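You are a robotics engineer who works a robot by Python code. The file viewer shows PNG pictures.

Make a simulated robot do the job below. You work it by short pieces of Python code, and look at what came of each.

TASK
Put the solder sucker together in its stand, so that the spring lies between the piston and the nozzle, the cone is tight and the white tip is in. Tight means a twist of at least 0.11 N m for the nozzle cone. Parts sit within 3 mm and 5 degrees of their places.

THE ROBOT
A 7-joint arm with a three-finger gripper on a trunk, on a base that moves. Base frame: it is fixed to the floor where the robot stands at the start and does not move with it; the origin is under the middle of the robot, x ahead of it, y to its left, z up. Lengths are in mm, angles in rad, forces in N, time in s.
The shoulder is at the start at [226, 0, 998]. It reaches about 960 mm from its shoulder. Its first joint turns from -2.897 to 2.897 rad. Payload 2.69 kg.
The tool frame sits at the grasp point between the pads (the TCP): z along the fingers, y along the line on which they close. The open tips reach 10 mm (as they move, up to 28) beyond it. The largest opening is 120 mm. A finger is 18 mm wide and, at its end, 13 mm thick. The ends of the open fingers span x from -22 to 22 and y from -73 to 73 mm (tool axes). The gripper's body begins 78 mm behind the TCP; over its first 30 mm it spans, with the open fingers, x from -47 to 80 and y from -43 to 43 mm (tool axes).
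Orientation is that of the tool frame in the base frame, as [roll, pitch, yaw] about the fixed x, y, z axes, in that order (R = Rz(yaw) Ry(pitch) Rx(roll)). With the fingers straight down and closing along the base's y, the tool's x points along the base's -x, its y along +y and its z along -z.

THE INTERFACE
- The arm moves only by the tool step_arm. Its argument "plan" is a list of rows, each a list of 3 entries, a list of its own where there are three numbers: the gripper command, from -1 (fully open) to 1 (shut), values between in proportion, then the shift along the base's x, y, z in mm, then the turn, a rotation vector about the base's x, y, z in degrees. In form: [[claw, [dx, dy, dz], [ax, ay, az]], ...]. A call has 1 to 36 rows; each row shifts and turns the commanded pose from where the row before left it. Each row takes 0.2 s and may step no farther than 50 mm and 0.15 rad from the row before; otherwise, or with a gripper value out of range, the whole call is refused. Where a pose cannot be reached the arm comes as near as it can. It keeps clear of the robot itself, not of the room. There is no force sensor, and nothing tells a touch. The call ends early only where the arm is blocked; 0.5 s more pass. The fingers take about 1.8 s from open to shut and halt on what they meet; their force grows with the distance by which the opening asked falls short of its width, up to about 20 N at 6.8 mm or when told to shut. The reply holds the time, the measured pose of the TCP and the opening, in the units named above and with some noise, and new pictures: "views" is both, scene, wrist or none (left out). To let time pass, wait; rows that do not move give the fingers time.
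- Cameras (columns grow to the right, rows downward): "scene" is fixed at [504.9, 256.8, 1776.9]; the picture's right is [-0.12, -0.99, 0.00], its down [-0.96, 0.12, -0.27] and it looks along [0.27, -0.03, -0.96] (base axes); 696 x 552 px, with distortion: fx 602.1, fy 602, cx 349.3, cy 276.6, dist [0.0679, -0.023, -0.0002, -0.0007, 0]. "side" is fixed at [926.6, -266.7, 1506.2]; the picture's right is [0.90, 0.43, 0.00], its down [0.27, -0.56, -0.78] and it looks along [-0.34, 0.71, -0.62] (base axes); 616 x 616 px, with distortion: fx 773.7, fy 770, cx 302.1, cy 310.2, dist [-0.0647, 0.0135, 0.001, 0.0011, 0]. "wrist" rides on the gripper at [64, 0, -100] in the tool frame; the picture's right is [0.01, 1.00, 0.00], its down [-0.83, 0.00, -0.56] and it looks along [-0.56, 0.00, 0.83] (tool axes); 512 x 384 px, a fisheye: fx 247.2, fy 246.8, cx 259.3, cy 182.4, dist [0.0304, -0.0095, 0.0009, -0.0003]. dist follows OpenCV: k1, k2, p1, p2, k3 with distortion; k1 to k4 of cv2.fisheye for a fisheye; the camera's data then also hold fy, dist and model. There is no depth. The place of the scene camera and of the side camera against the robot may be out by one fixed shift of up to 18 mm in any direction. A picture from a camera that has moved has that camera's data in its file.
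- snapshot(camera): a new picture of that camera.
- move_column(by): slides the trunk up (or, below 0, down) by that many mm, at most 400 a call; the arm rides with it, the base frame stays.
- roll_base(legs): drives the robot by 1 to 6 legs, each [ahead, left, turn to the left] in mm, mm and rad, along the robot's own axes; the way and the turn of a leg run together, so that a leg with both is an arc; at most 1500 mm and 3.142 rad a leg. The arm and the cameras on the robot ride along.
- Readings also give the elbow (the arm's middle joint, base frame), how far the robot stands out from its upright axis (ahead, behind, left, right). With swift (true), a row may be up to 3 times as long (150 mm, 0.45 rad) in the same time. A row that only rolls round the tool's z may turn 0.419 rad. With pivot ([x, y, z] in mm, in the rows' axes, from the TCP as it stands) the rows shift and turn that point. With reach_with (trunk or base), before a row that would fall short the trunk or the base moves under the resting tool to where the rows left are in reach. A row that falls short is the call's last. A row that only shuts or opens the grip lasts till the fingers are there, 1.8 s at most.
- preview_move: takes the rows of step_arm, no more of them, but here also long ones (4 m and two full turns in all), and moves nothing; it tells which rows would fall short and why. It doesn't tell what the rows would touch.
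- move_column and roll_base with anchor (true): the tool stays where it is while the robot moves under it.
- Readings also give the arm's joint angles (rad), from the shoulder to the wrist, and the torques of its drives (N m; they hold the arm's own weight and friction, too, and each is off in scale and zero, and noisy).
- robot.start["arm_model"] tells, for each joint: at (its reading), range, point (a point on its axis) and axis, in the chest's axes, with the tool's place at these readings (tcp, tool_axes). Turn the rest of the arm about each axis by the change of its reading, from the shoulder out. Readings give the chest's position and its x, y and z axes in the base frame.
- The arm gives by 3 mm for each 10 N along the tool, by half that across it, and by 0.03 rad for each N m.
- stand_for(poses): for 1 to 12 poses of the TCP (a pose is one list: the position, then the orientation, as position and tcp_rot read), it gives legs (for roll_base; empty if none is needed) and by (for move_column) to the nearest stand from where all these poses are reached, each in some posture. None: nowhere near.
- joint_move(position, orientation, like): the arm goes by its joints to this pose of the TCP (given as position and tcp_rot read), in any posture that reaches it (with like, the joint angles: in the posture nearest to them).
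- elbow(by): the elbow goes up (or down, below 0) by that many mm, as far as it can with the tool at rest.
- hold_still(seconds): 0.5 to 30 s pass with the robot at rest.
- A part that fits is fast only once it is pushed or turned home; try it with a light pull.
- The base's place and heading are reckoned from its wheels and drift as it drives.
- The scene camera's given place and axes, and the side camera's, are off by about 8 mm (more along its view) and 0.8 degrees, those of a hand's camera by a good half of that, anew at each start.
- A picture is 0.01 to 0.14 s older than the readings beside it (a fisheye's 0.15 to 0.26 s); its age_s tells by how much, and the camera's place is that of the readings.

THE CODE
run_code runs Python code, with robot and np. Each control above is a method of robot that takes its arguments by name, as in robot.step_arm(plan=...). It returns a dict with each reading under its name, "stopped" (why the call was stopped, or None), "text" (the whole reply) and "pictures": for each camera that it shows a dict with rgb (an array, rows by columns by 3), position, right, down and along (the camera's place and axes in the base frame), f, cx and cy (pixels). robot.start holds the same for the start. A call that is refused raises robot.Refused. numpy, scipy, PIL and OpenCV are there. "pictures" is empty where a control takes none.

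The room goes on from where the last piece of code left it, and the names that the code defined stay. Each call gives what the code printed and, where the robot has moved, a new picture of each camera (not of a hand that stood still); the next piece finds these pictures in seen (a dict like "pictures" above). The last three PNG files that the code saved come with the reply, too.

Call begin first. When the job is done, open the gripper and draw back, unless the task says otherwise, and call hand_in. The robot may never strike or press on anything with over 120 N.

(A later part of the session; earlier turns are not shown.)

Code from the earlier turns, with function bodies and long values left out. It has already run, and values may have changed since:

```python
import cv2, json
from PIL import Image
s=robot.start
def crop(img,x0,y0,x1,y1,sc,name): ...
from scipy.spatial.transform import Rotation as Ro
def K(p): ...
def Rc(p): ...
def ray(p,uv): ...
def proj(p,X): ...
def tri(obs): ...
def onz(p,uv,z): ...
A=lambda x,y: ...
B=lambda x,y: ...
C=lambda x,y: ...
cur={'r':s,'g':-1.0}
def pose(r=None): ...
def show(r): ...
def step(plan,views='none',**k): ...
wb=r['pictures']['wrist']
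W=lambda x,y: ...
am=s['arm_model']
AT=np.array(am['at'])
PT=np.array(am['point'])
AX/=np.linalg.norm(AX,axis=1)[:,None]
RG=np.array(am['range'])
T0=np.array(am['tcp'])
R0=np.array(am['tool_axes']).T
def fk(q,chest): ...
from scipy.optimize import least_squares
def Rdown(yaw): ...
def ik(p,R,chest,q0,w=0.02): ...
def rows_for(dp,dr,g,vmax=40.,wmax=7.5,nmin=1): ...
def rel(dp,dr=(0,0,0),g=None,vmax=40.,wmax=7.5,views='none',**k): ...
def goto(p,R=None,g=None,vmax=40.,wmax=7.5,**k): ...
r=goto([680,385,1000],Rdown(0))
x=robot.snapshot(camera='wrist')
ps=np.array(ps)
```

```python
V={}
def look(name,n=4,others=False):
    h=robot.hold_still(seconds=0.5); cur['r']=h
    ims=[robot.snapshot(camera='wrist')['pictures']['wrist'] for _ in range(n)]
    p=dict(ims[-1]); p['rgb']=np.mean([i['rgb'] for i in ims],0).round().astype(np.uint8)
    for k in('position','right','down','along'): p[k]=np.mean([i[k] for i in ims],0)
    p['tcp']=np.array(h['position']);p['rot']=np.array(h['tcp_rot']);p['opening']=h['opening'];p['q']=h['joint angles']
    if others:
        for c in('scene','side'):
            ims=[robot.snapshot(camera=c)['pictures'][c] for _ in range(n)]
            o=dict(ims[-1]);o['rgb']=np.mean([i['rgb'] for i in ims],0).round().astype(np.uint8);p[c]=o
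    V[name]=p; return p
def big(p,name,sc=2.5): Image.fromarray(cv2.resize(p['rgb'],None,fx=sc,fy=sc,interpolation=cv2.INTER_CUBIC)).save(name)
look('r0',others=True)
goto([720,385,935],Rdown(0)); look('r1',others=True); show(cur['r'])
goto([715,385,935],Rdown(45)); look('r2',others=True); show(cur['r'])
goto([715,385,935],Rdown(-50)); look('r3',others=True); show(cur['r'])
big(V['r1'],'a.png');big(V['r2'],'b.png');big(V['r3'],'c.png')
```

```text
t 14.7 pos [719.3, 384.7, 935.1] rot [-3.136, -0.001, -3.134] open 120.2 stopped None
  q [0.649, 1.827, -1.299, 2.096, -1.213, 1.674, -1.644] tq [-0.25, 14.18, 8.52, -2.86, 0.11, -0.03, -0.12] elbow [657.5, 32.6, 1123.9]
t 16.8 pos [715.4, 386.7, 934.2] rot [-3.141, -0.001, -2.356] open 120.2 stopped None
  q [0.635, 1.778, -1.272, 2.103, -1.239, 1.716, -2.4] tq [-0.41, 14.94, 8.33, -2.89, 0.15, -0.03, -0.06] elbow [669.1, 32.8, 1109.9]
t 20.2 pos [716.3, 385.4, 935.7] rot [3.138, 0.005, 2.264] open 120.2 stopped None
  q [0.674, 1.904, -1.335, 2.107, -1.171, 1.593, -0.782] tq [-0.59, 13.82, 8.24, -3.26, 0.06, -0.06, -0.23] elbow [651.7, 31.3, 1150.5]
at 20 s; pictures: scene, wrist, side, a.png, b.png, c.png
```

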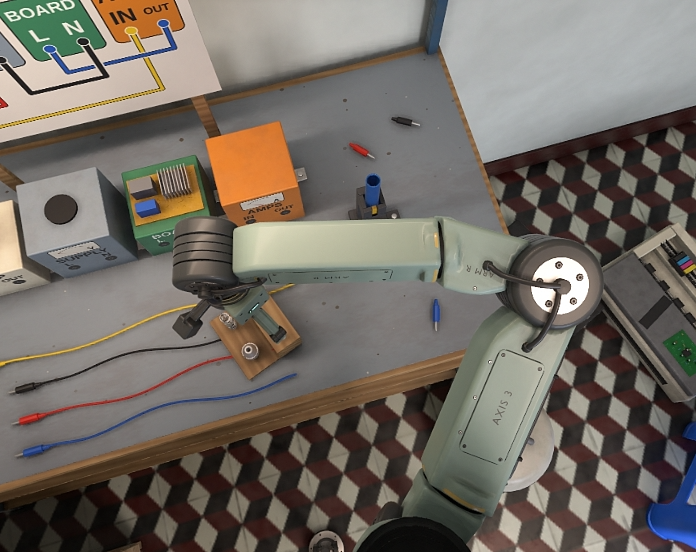

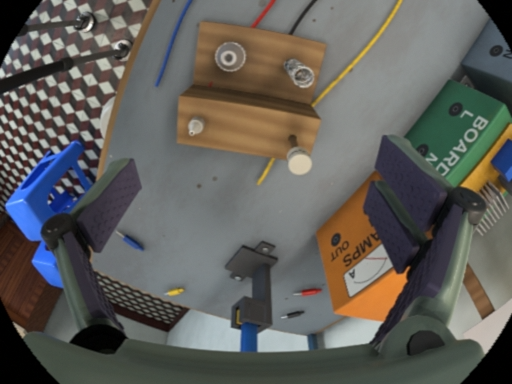

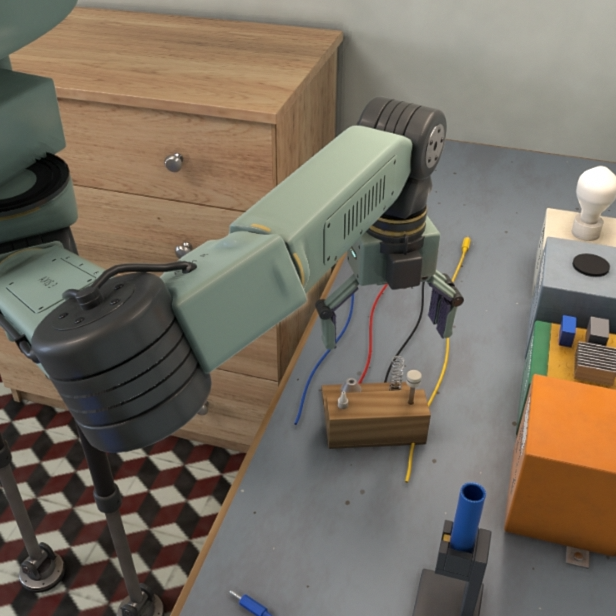

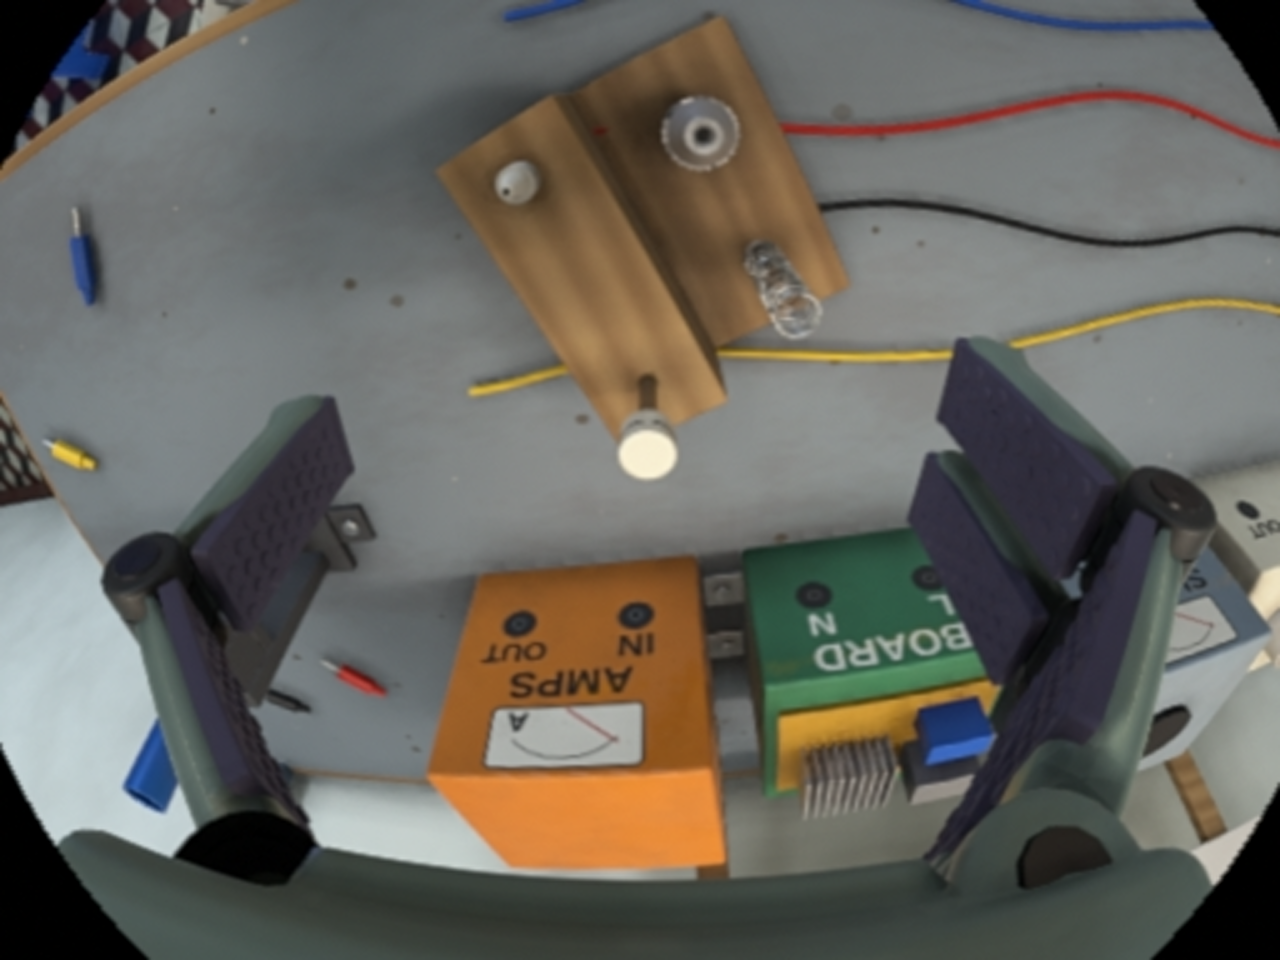

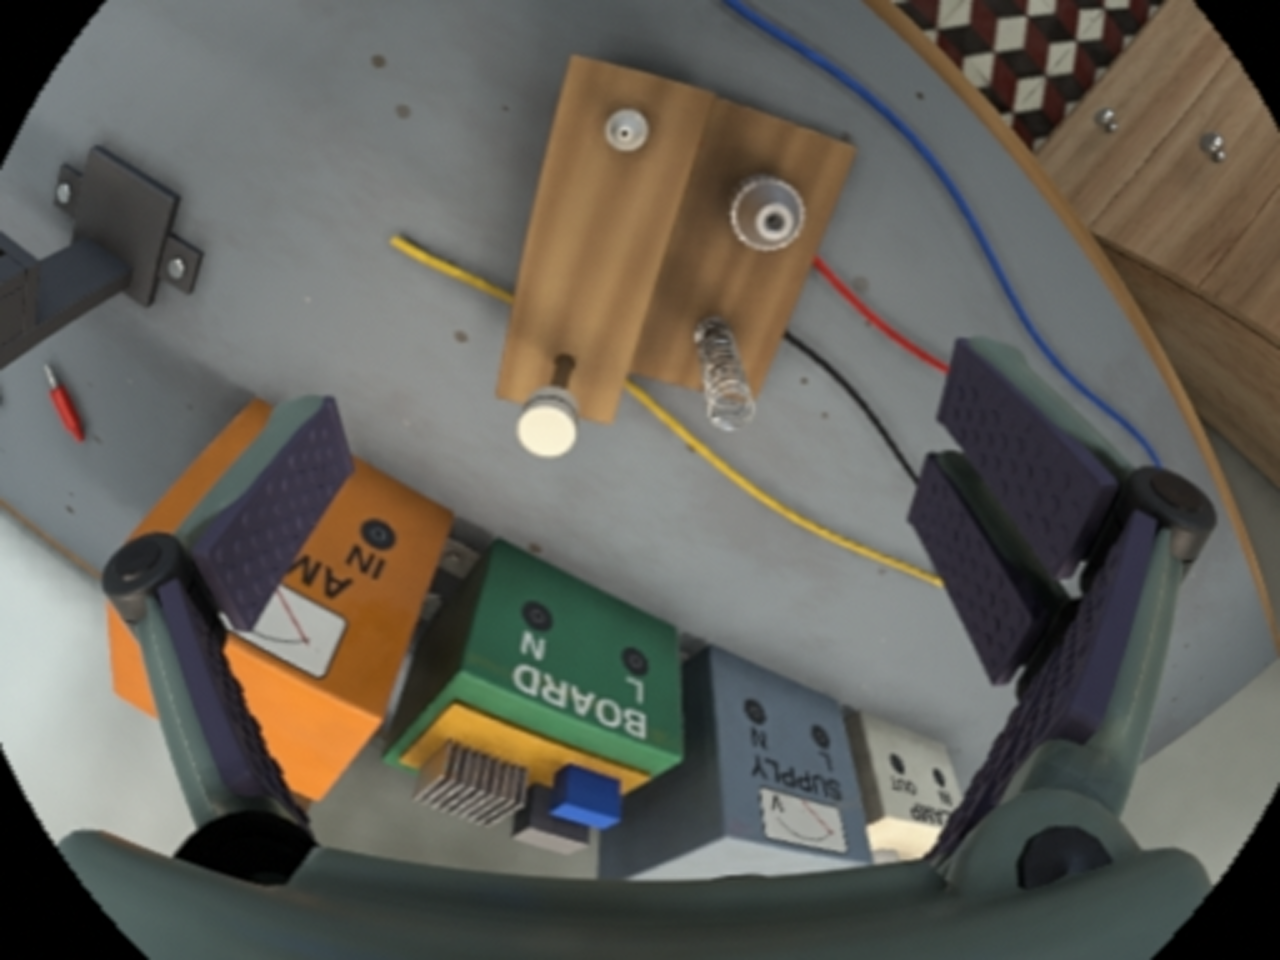

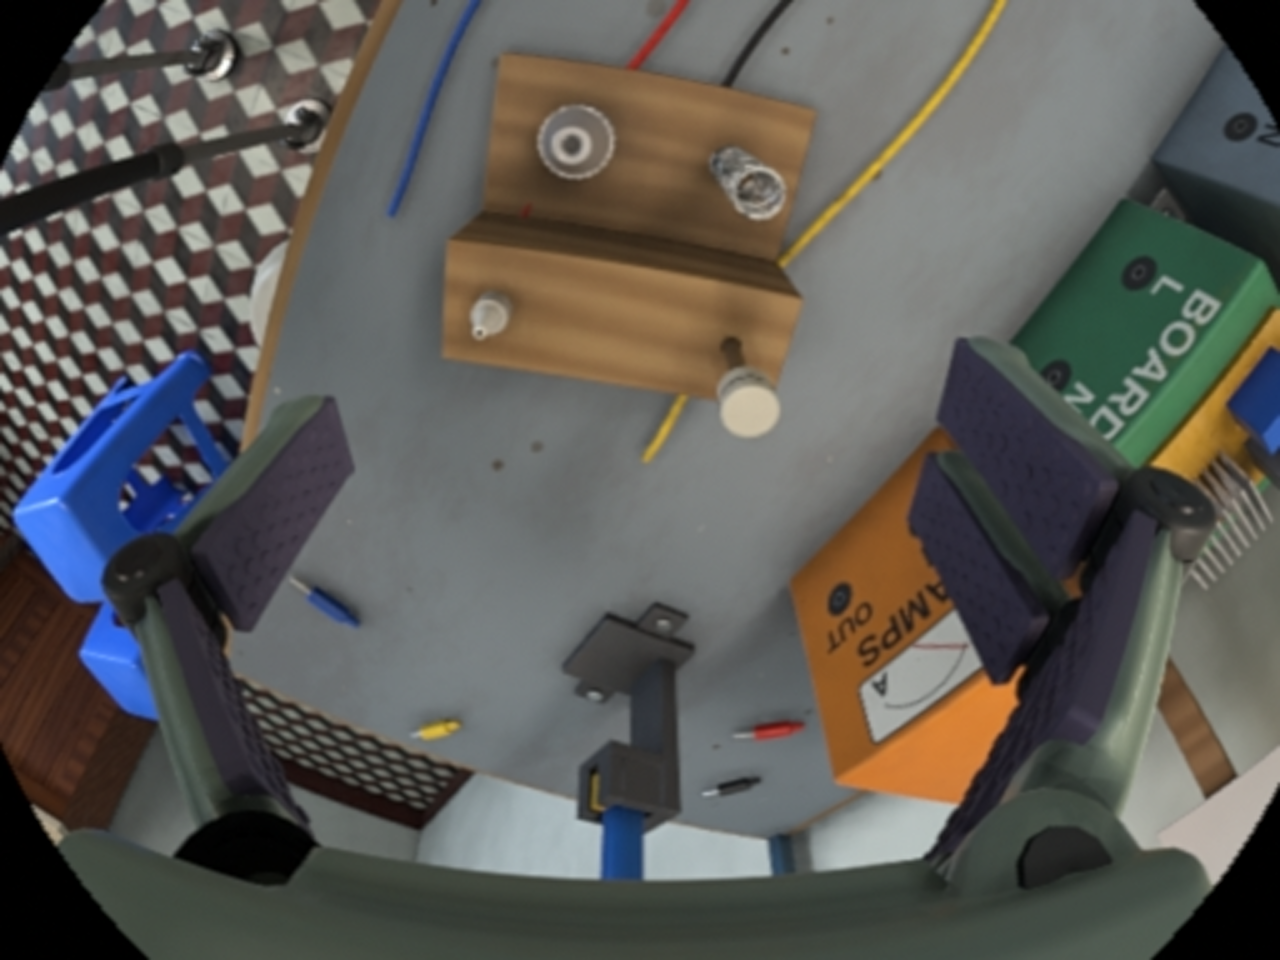

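```python
def Rt(yaw,tilt): return Ro.from_euler('z',yaw,degrees=True)*Ro.from_euler('y',-tilt,degrees=True)*Ro.from_euler('xyz',[np.pi,0,np.pi])
goto([710,375,935],Rdown(-110)); look('r4',others=True); show(cur['r'])
goto([705,385,935],Rdown(-170)); look('r5',others=True); show(cur['r'])
goto([700,385,945],Rdown(-80))
goto([700,385,945],Rdown(0))
goto([660,385,915],Rt(0,28)); look('r6',others=True); show(cur['r'])
goto([700,385,945],Rdown(0))
goto([715,385,935],Rt(0,-25)); look('r7',others=True); show(cur['r'])
big(V['r4'],'a.png');big(V['r5'],'b.png');big(V['r6'],'c.png')
```

```text
t 22.7 pos [709.4, 373.9, 933.4] rot [-3.136, -0.002, 1.223] open 120.2 stopped None
  q [0.723, 1.934, -1.337, 2.138, -1.14, 1.56, 0.236] tq [-0.52, 13.25, 8.03, -3.84, 0.02, -0.02, -0.14] elbow [641.0, 19.6, 1157.1]
t 25.3 pos [705.1, 385.6, 937.0] rot [3.139, 0.002, 0.174] open 120.2 stopped None
  q [0.682, 1.918, -1.332, 2.133, -1.15, 1.583, 1.321] tq [-0.3, 13.25, 8.16, -3.26, 0.0, 0.05, -0.14] elbow [646.9, 28.2, 1154.8]
t 33.0 pos [661.9, 385.1, 916.6] rot [-3.136, 0.489, 3.139] open 120.2 stopped None
  q [0.644, 1.93, -1.274, 2.562, -1.578, 1.618, -1.171] tq [-0.43, 11.09, 6.63, -3.78, -0.62, 0.26, -0.12] elbow [654.1, 43.5, 1161.6]
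t 36.1 pos [716.7, 385.6, 934.7] rot [3.139, -0.429, -3.135] open 120.2 stopped None
  q [0.576, 1.778, -1.408, 1.822, -0.908, 1.784, -1.799] tq [-0.13, 16.47, 9.17, -1.69, 0.8, 0.09, -0.19] elbow [677.6, 53.9, 1103.3]
at 36 s; pictures: scene, wrist, side, a.png, b.png, c.png
```

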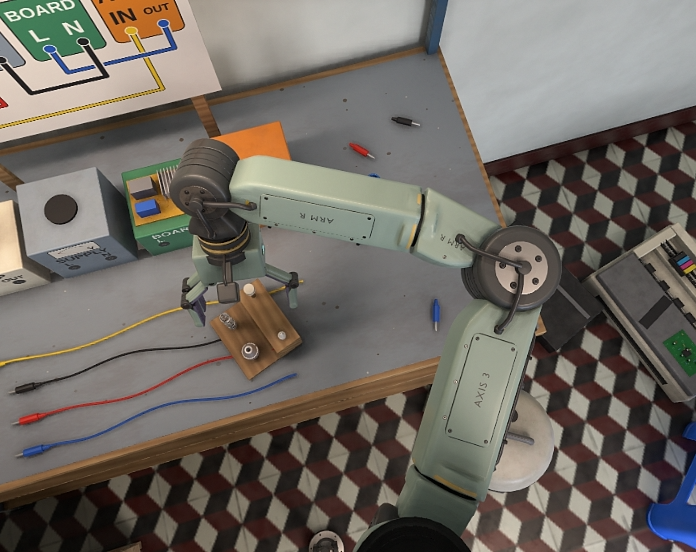

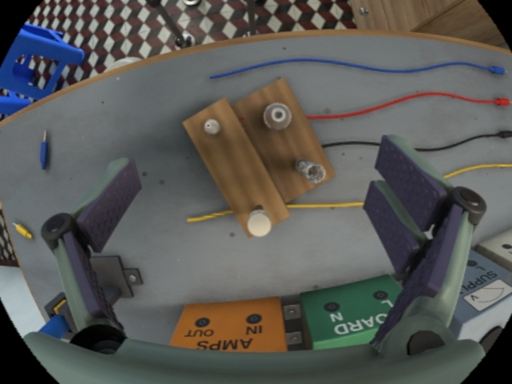

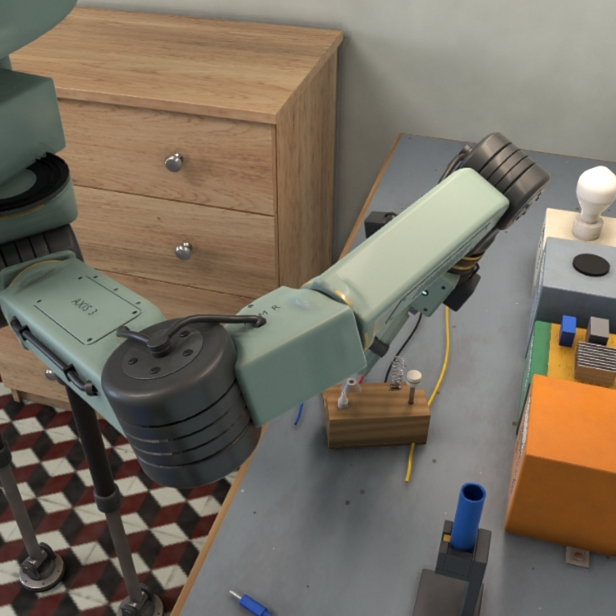

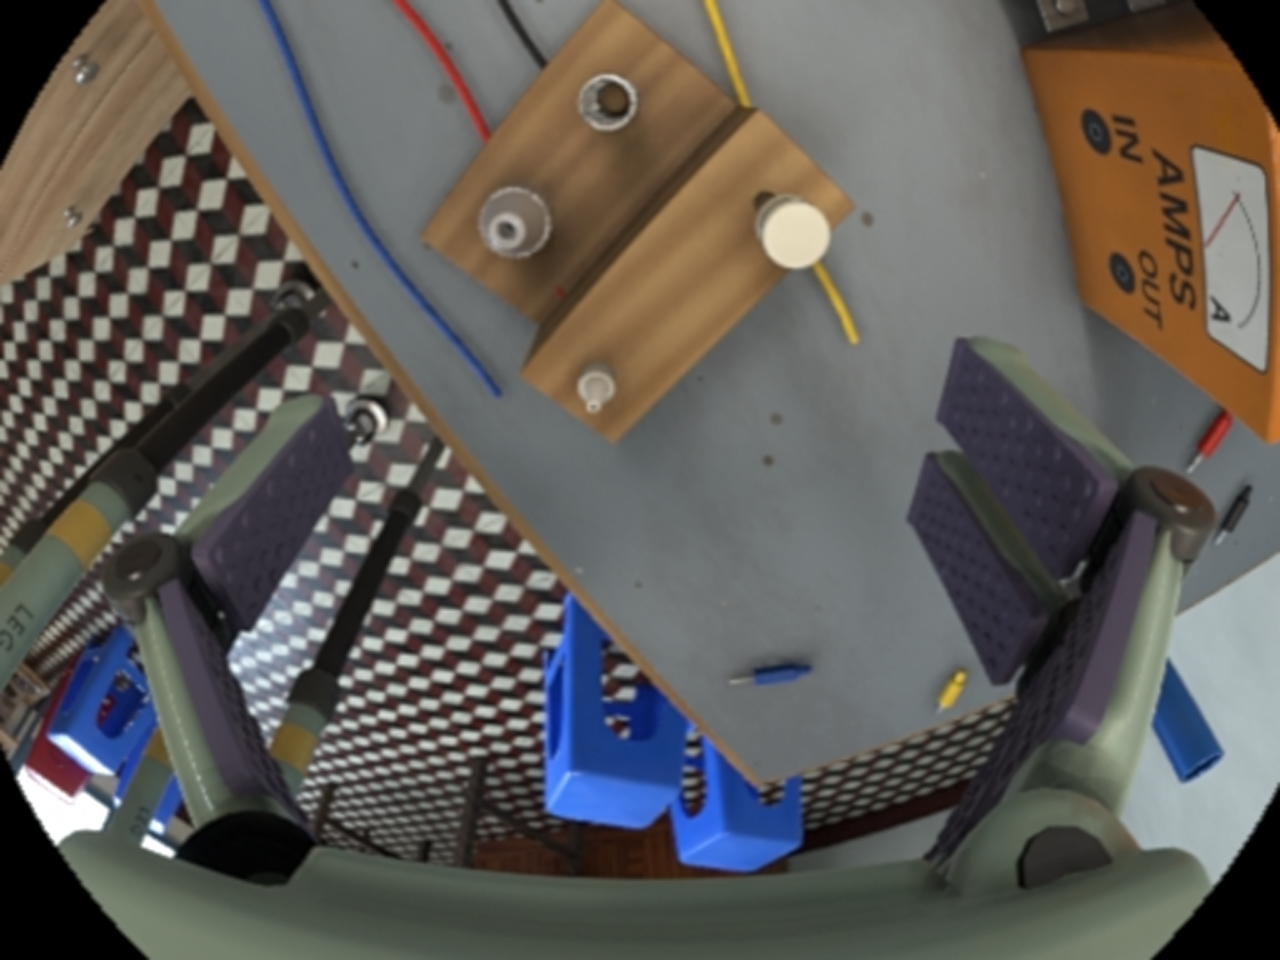

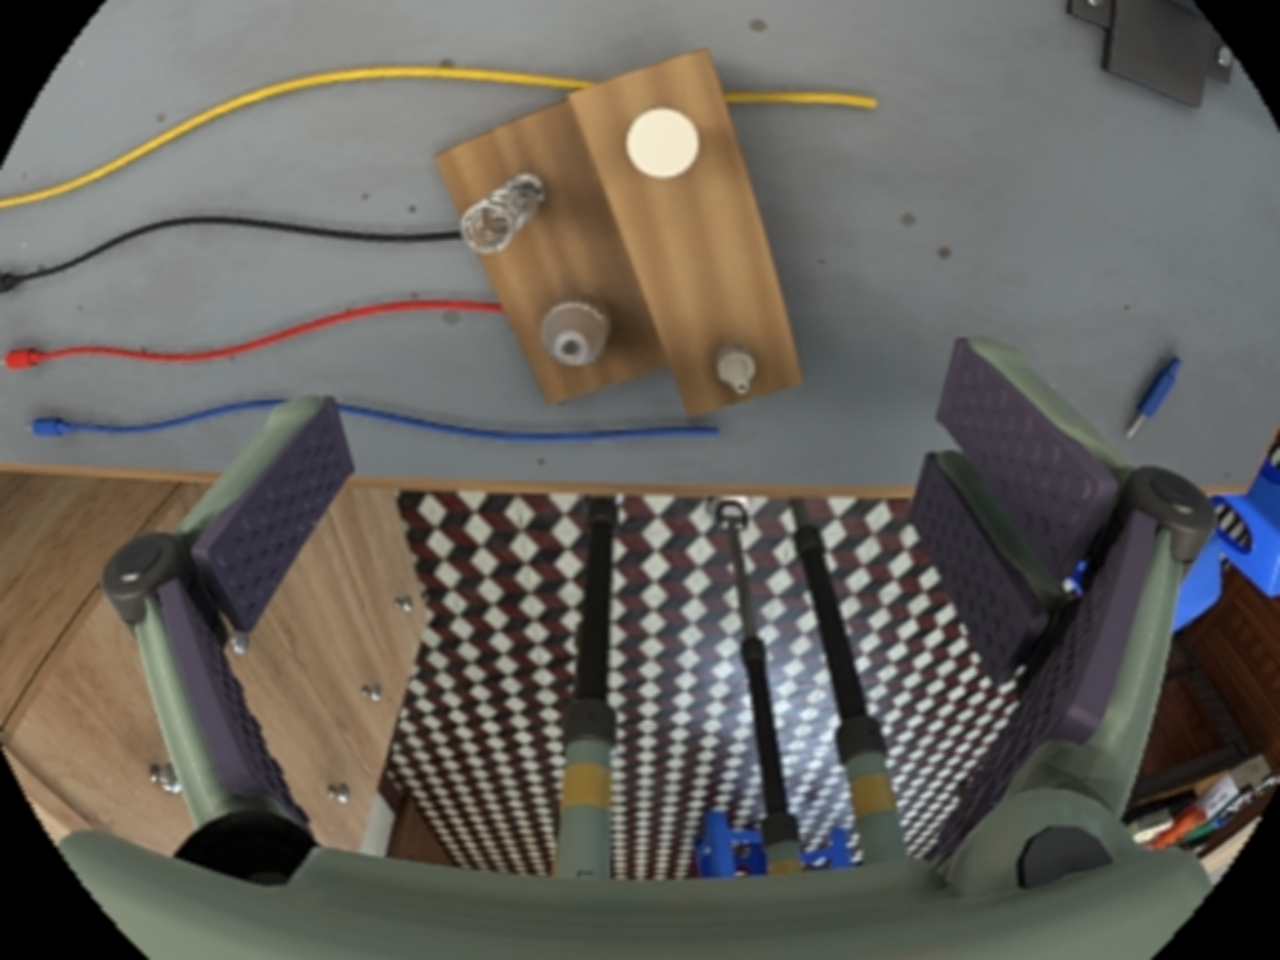

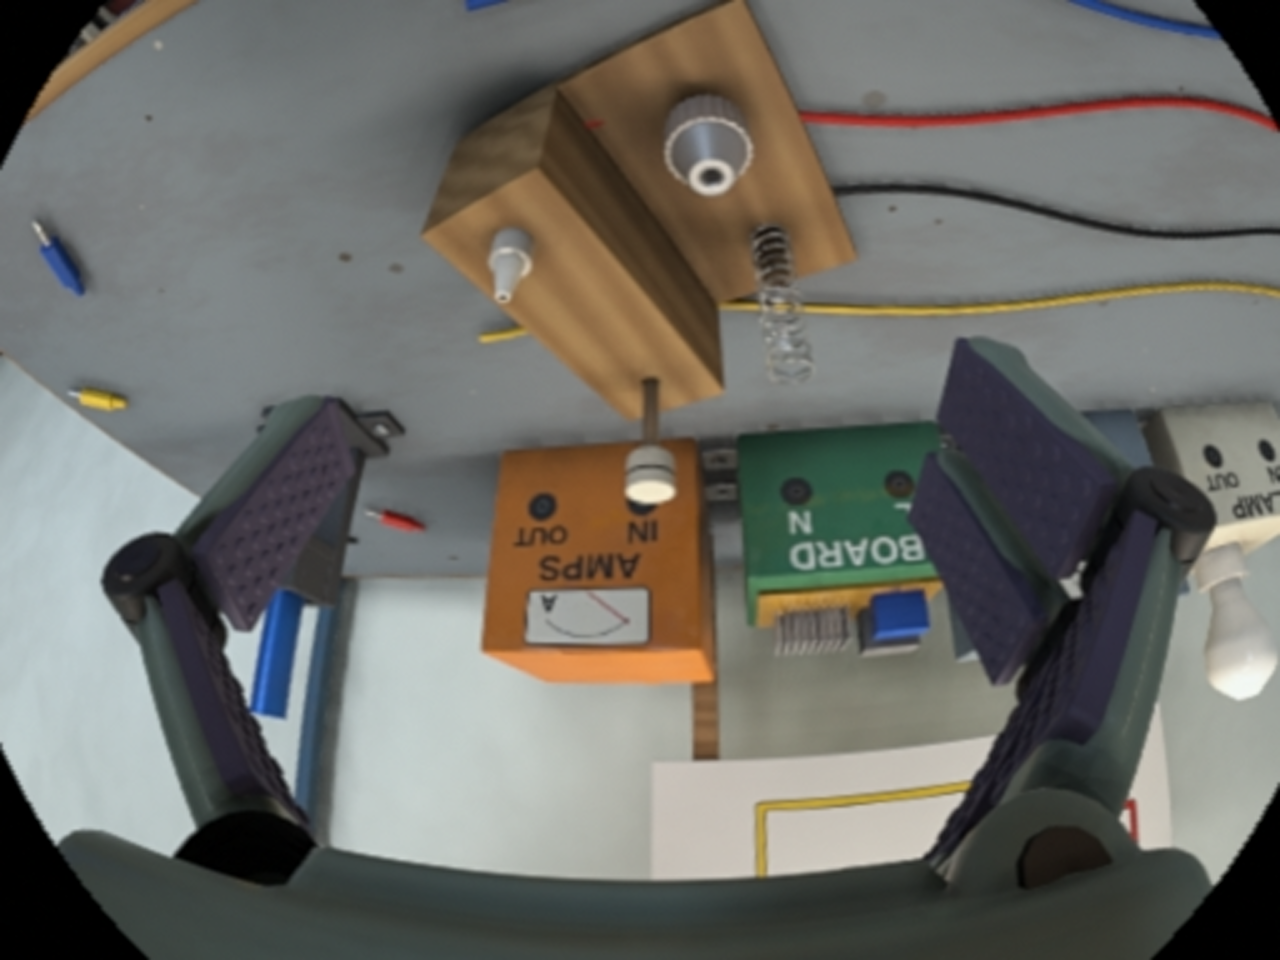

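```python
goto([715,385,1025],Rdown(0))
goto([870,178,1015],Rdown(0)); look('b0',others=True); show(cur['r'])
goto([880,178,1010],Rdown(-70)); look('b1',others=True); show(cur['r'])
goto([872,165,1010],Rdown(-150)); look('b2',others=True); show(cur['r'])
big(V['b0'],'a.png');big(V['b1'],'b.png');big(V['b2'],'c.png')
```

```text
t 39.7 pos [866.4, 178.4, 1015.2] rot [-3.139, -0.003, 3.137] open 120.2 stopped None
  q [0.93, 1.895, -1.293, 1.602, -1.225, 1.826, -2.372] tq [-0.12, 18.6, 8.86, -2.39, 0.16, -0.06, -0.08] elbow [596.3, -34.7, 1147.8]
t 42.7 pos [883.7, 178.7, 1010.5] rot [-3.139, 0.0, 1.923] open 120.2 stopped None
  q [0.916, 2.002, -1.424, 1.541, -1.138, 1.721, -1.23] tq [-0.52, 18.14, 8.23, -3.67, 0.03, -0.06, -0.11] elbow [590.9, -20.8, 1175.6]
t 46.0 pos [871.0, 165.2, 1008.9] rot [3.14, 0.001, 0.522] open 120.2 stopped None
  q [0.972, 1.998, -1.401, 1.59, -1.136, 1.717, 0.169] tq [-0.7, 17.41, 8.83, -3.74, -0.02, -0.07, -0.15] elbow [578.8, -36.5, 1175.2]
at 46 s; pictures: scene, wrist, side, a.png, b.png, c.png
```

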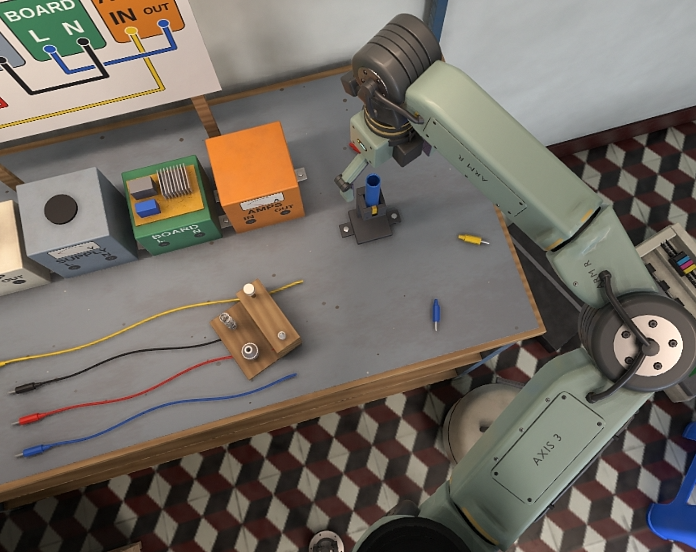

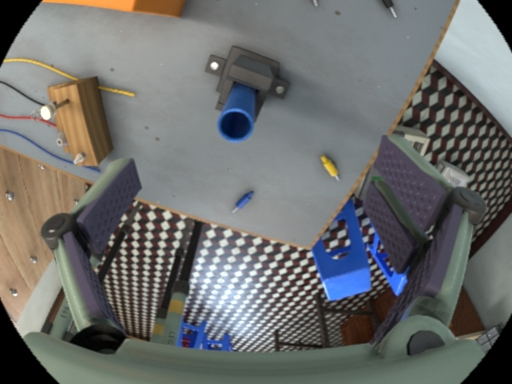

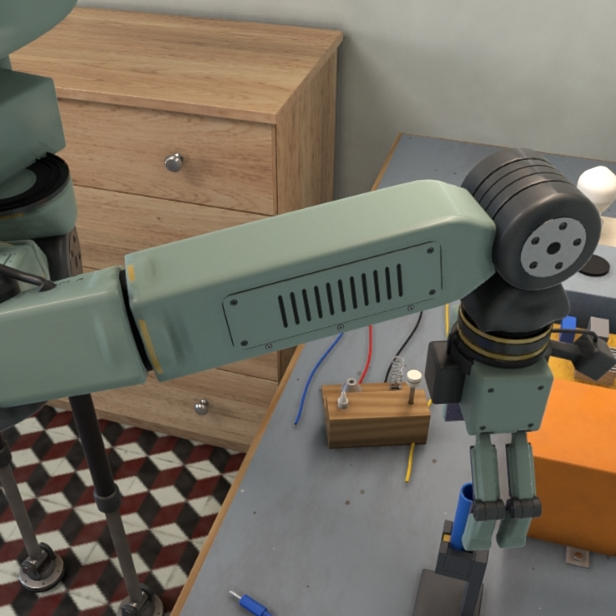

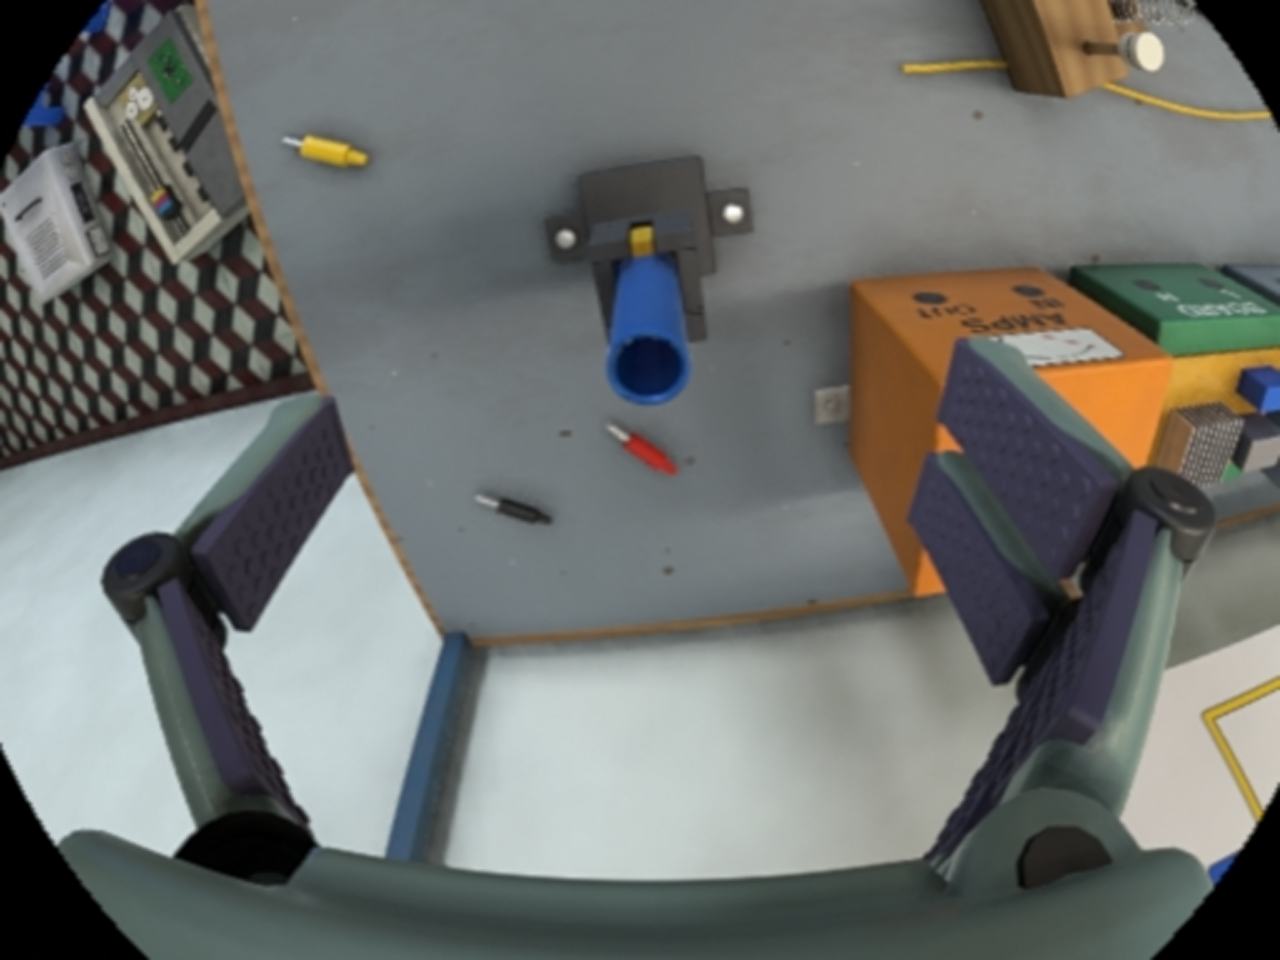

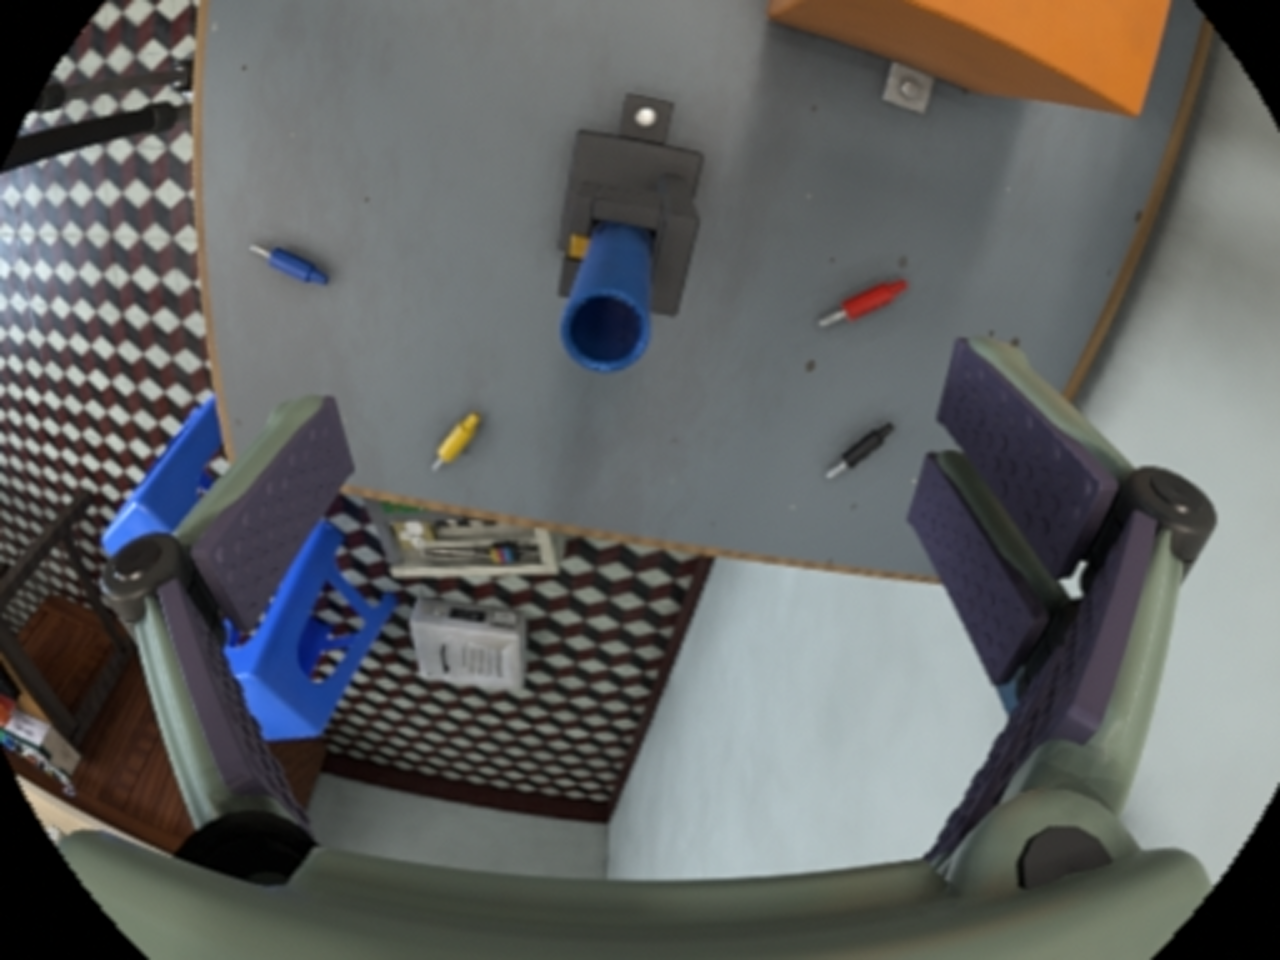

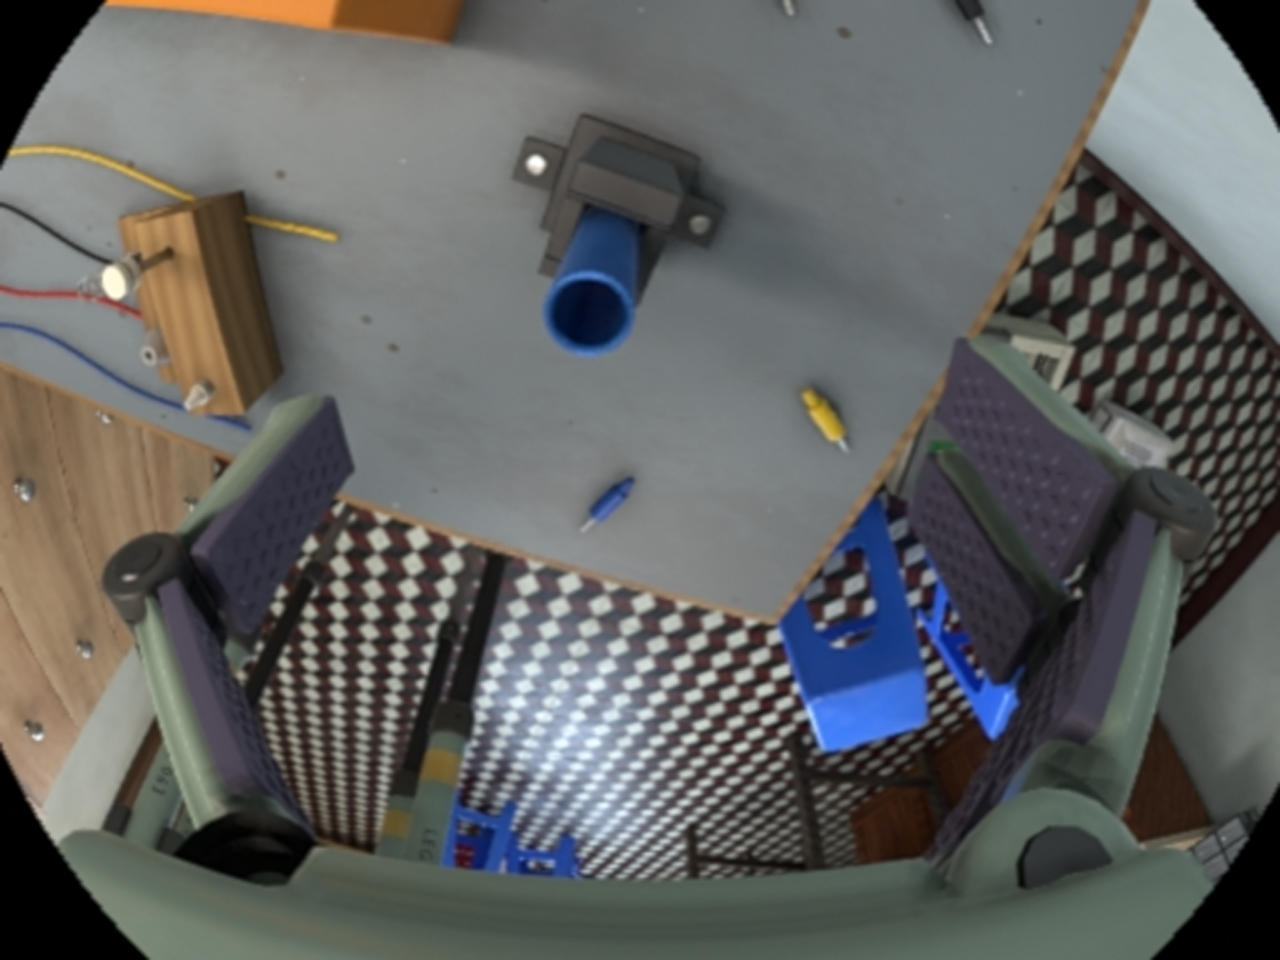

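```python
obs={
'r1':dict(s1=(349,284),s2=(397,301),s3=(582,419),s4=(781,538),s5=(875,230),s6=(213,110),s7=(842,112),pis=(647.5,454.5),cone=(704,135),tip=(507,191),bolt1=(350,527),IN=(636,615),OUT=(520,623),N=(814,595)),
'r2':dict(s1=(378,61),s2=(403,111),s3=(461,337),s4=(535,548),s5=(804,381),s7=(860,286),s8=(919,95),pis=(546.5,430.5),cone=(774,221),tip=(624,133),IN=(377,534),N=(537,615),L=(635,661)),
'r3':dict(s1=(498,465),s2=(537,447),s5=(785,51),pis=(749.5,411),cone=(571,145),tip=(480,333),OUT=(840,598),L=(1139,272)),
'r4':dict(s1=(768,461),s2=(776,419),s3=(868,218),s6=(639,584),s7=(446,93),s8=(355,264),pis=(795.5,235),cone=(507,230),tip=(594,406),IN=(1096,132),OUT=(1122,273)),
'r5':dict(s1=(944,252),s2=(908,219),s3=(758,25),s5=(412,209),s6=(1127,307),s7=(451,318),s8=(541,461),pis=(663,143),cone=(570,347),tip=(742,387)),
'r6':dict(s1=(345,257),s2=(396,268),s4=(772,427),s5=(892,208),s6=(149,117),s7=(875,99),pis=(650.5,489),cone=(711,177),tip=(503,296),OUT=(543,506),N=(796,491),L=(899,484)),
'b0':dict(s3=(978,115),s4=(1094,258),s9=(565,433),s10=(690,460),s11=(668,570),pis=(1149,51),bar=(648.5,369),OUT=(929,298),IN=(1028,291)),
'b1':dict(s6=(367,199),s8=(0,0),s9=(810,366),s10=(903,262),s11=(1015,342),bar=(606,331)),
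'b2':dict(s1=(394,348),s2=(366,319),s3=(280,174),s9=(844,32),s6=(435,491),pis=(114,282),cone=(149,355),bar=(589.5,313)),
}
del obs['b1']['s8']; del obs['r1']['bolt1']
def refine_dark(img,uv,rad=3.5):
    g=cv2.cvtColor(img,cv2.COLOR_RGB2GRAY).astype(float); u,v=uv
    yy,xx=np.mgrid[:g.shape[0],:g.shape[1]]
    for _ in range(4):
        d=np.hypot(xx-u,yy-v); bg=np.median(g[(d>rad)&(d<rad+2)])
        w=np.clip(bg-g-2,0,None)*(d<=rad)
        if w.sum()<=0: return uv
        u,v=(w*xx).sum()/w.sum(),(w*yy).sum()/w.sum()
    return (u,v) if np.hypot(u-uv[0],v-uv[1])<1.2 else uv
O={}
for v,d in obs.items():
    for k,xy in d.items():
        uv=W(*xy)
        if k[0]=='s': uv=refine_dark(V[v]['rgb'],uv)
        O[(v,k)]=np.array(uv)
def corr(p,c):
    # c: 3 shift (camera axes), 3 rotvec (camera axes)
    q=dict(p);R=Rc(p);U,_,Vt=np.linalg.svd(R);R=U@Vt
    q['position']=p['position']+R@c[:3];R2=R@Ro.from_rotvec(c[3:6]).as_matrix()
    q['right'],q['down'],q['along']=R2.T;return q
def BA(O,pervw=True):
    names=sorted({k for v,k in O}); views=sorted({v for v,k in O})
    X0=np.array([tri([(V[v],O[(v,k)]) for v in views if (v,k) in O])[0] for k in names])
    def f(x):
        c=x[:6];X=x[6:6+3*len(names)].reshape(-1,3);e=x[6+3*len(names):].reshape(-1,6);res=[]
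        for i,v in enumerate(views):
            p=corr(V[v],c+e[i]*np.r_[1,1,1,.001,.001,.001]*pervw)
            ks=[j for j,k in enumerate(names) if (v,k) in O]
            res.append(((proj(p,X[ks])-np.array([O[(v,names[j])] for j in ks]))/0.3).ravel())
        res.append((e/np.r_[.3,.3,.3,1.2,1.2,1.2]).ravel());res.append(c/np.r_[4,4,4,.01,.01,.01])
        return np.concatenate(res)
    o=least_squares(f,np.r_[np.zeros(6),X0.ravel(),np.zeros(6*len(views))],loss='soft_l1',x_scale='jac')
    cov=np.linalg.inv(o.jac.T@o.jac);sd_=np.sqrt(np.diag(cov))
    c=o.x[:6];X=dict(zip(names,o.x[6:6+3*len(names)].reshape(-1,3)));e=dict(zip(views,o.x[6+3*len(names):].reshape(-1,6)))
    print('cam',c.round(4),'sd',sd_[:6].round(4),'rms',np.sqrt(np.mean(o.fun[:2*len(O)]**2))*.3)
    for k in names: print(k,X[k].round(1))
    for v in views: print(v,e[v].round(2))
    return c,X,e
CC,X,E=BA(O)
big(V['r7'],'a.png')
```

```text
cam [ 2.5936 -1.6252  6.0224 -0.0002  0.0007  0.0029] sd [0.2623 0.923  1.3788 0.0014 0.0013 0.0016] rms 7.706815592967242
IN [888.  382.9 825.1]
L [866.4 530.  824.2]
N [875.3 470.1 824.2]
OUT [897.2 323.9 824.6]
bar [873.5 180.8 963.8]
cone [672.  405.3 819.9]
pis [755.7 388.  880.2]
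s1 [731.5 256.4 782.9]
s10 [1025.6  206.   781.3]
s11 [1124.7  195.   779.5]
s2 [740.9 277.9 782.8]
s3 [801.  357.8 783.1]
s4 [873.2 459.6 783.4]
s5 [708.3 481.  782.8]
s6 [645.5 193.5 777.8]
s7 [661.9 462.1 781.8]
s8 [592.  415.  782.4]
s9 [1004.6  128.5  781.9]
tip [684.5 348.2 856.3]
b0 [0.31 0.09 0.33 0.24 2.78 0.77]
b1 [-0.47  0.28 -0.38 -0.44 -1.47  1.59]
b2 [ 0.1  -0.03  0.01  0.04  0.84 -0.85]
r1 [-0.19 -0.28  0.71  0.95 -0.25 -0.97]
r2 [ 0.42 -0.84 -0.07  0.26  0.54 -0.76]
r3 [ 0.36  0.05  0.64 -0.77  0.1   2.97]
r4 [-0.09 -0.01 -0.05  0.39 -0.6  -0.47]
r5 [-0.2  -0.07 -0.4  -0.05 -1.11  0.5 ]
r6 [-0.11  0.4  -0.2  -0.6   0.16 -0.71]
at 46 s; pictures: a.png
```

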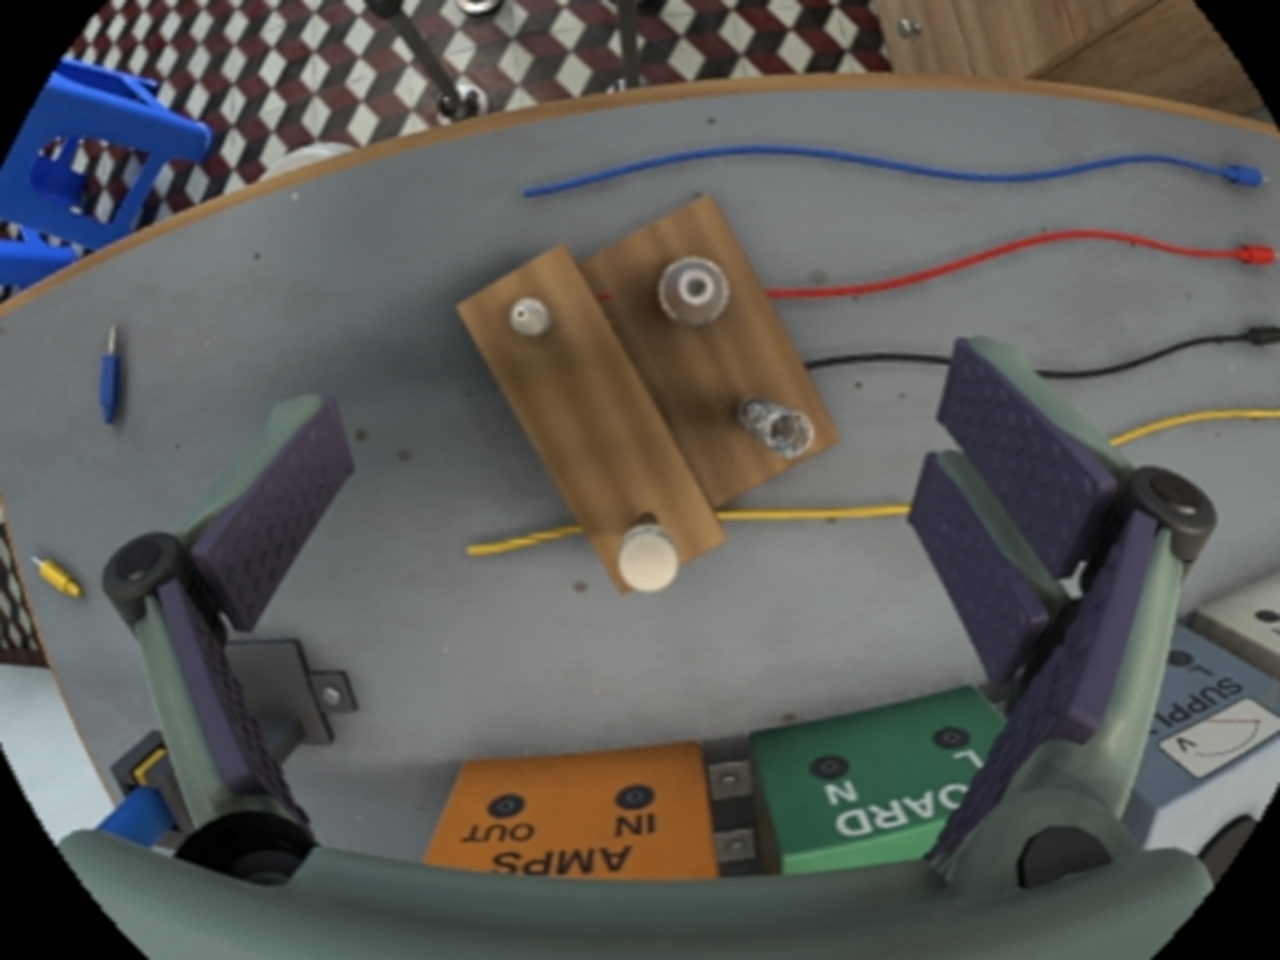

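```python
d=dict(s1=(361,435),s2=(405,456),s3=(580,586),s4=(789,718),s5=(858,385),s6=(257,256),s7=(818,277),s8=(711,121),pis=(648.5,562),cone=(697,287),tip=(521,314),IN=(636,797),OUT=(506,806),N=(829,768),L=(951,738))
for k,xy in d.items():
    uv=W(*xy)
    if k[0]=='s': uv=refine_dark(V['r7']['rgb'],uv)
    O[('r7',k)]=np.array(uv)
for (v,k),uv in list(O.items()):
    e=np.linalg.norm(proj(corr(V[v],CC),X[k])-uv)
    if e>2.0: print(v,k,round(e,1))
    if e>5: del O[(v,k)]
CC,X,E=BA(O)
for (v,k),uv in list(O.items()):
    e=np.linalg.norm(proj(corr(V[v],CC+E[v]*np.r_[1,1,1,.001,.001,.001]),X[k])-uv)
    if e>0.7: print(v,k,round(e,1))
p=corr(V['r1'],CC);Rtool=Ro.from_euler('xyz',p['rot']).as_matrix()
print('cam in tool',Rtool.T@(p['position']-p['tcp']),Rtool.T@Rc(p))
print('TCP pixel',proj(p,p['tcp']))
```

```text
r4 s6 2.8
r5 s6 77.5
b1 s6 68.0
b2 s6 4.2
cam [ 2.5548 -2.6629  7.2386 -0.0013  0.0013  0.0024] sd [0.2398 0.5004 0.7891 0.0012 0.0011 0.0014] rms 0.1716265662848997
IN [887.9 383.1 823.8]
L [866.2 529.6 823.1]
N [875.6 470.1 822.8]
OUT [897.2 323.9 823.4]
bar [873.6 180.9 962.4]
cone [672.2 405.2 818.8]
pis [755.7 387.9 878.8]
s1 [731.7 256.5 781.9]
s10 [1024.9  206.2  781.6]
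s11 [1123.6  195.3  779.9]
s2 [741.  278.  781.8]
s3 [801.  357.7 781.9]
s4 [873.3 459.5 782.3]
s5 [708.4 480.6 781.8]
s6 [644.  198.9 781.9]
s7 [662.  461.7 780.9]
s8 [592.6 414.6 781.8]
s9 [1003.9  129.   782.5]
tip [684.7 348.1 855. ]
b0 [0.35 0.18 0.29 0.04 2.85 0.53]
b1 [-0.55  0.13 -0.04 -1.48 -0.33  0.91]
b2 [ 0.06 -0.03 -0.02  0.12 -0.19 -0.29]
r1 [-0.29 -0.3   0.96  0.71 -0.55 -0.29]
r2 [ 0.3  -0.8   0.01  0.41 -0.   -0.66]
r3 [ 0.3   0.09  0.91 -1.01 -0.03  3.33]
r4 [-0.08  0.03  0.    0.05 -0.4  -0.52]
r5 [-0.21 -0.06 -0.34  0.24 -0.47  0.11]
r6 [-0.2   0.19 -0.27 -0.2  -0.14 -0.81]
r7 [ 0.25  0.02 -1.42  0.47  1.4  -0.13]
r2 s7 0.8
cam in tool [ 62.56871446   3.39431439 -93.35286069] [[ 0.0011977  -0.82909558 -0.55910561]
 [ 0.99999179 -0.00117172  0.0038797 ]
 [-0.00387175 -0.55910567  0.82908737]]
TCP pixel [250.87577777 181.70906418]
at 46 s; pictures: none, as the robot has not moved
```

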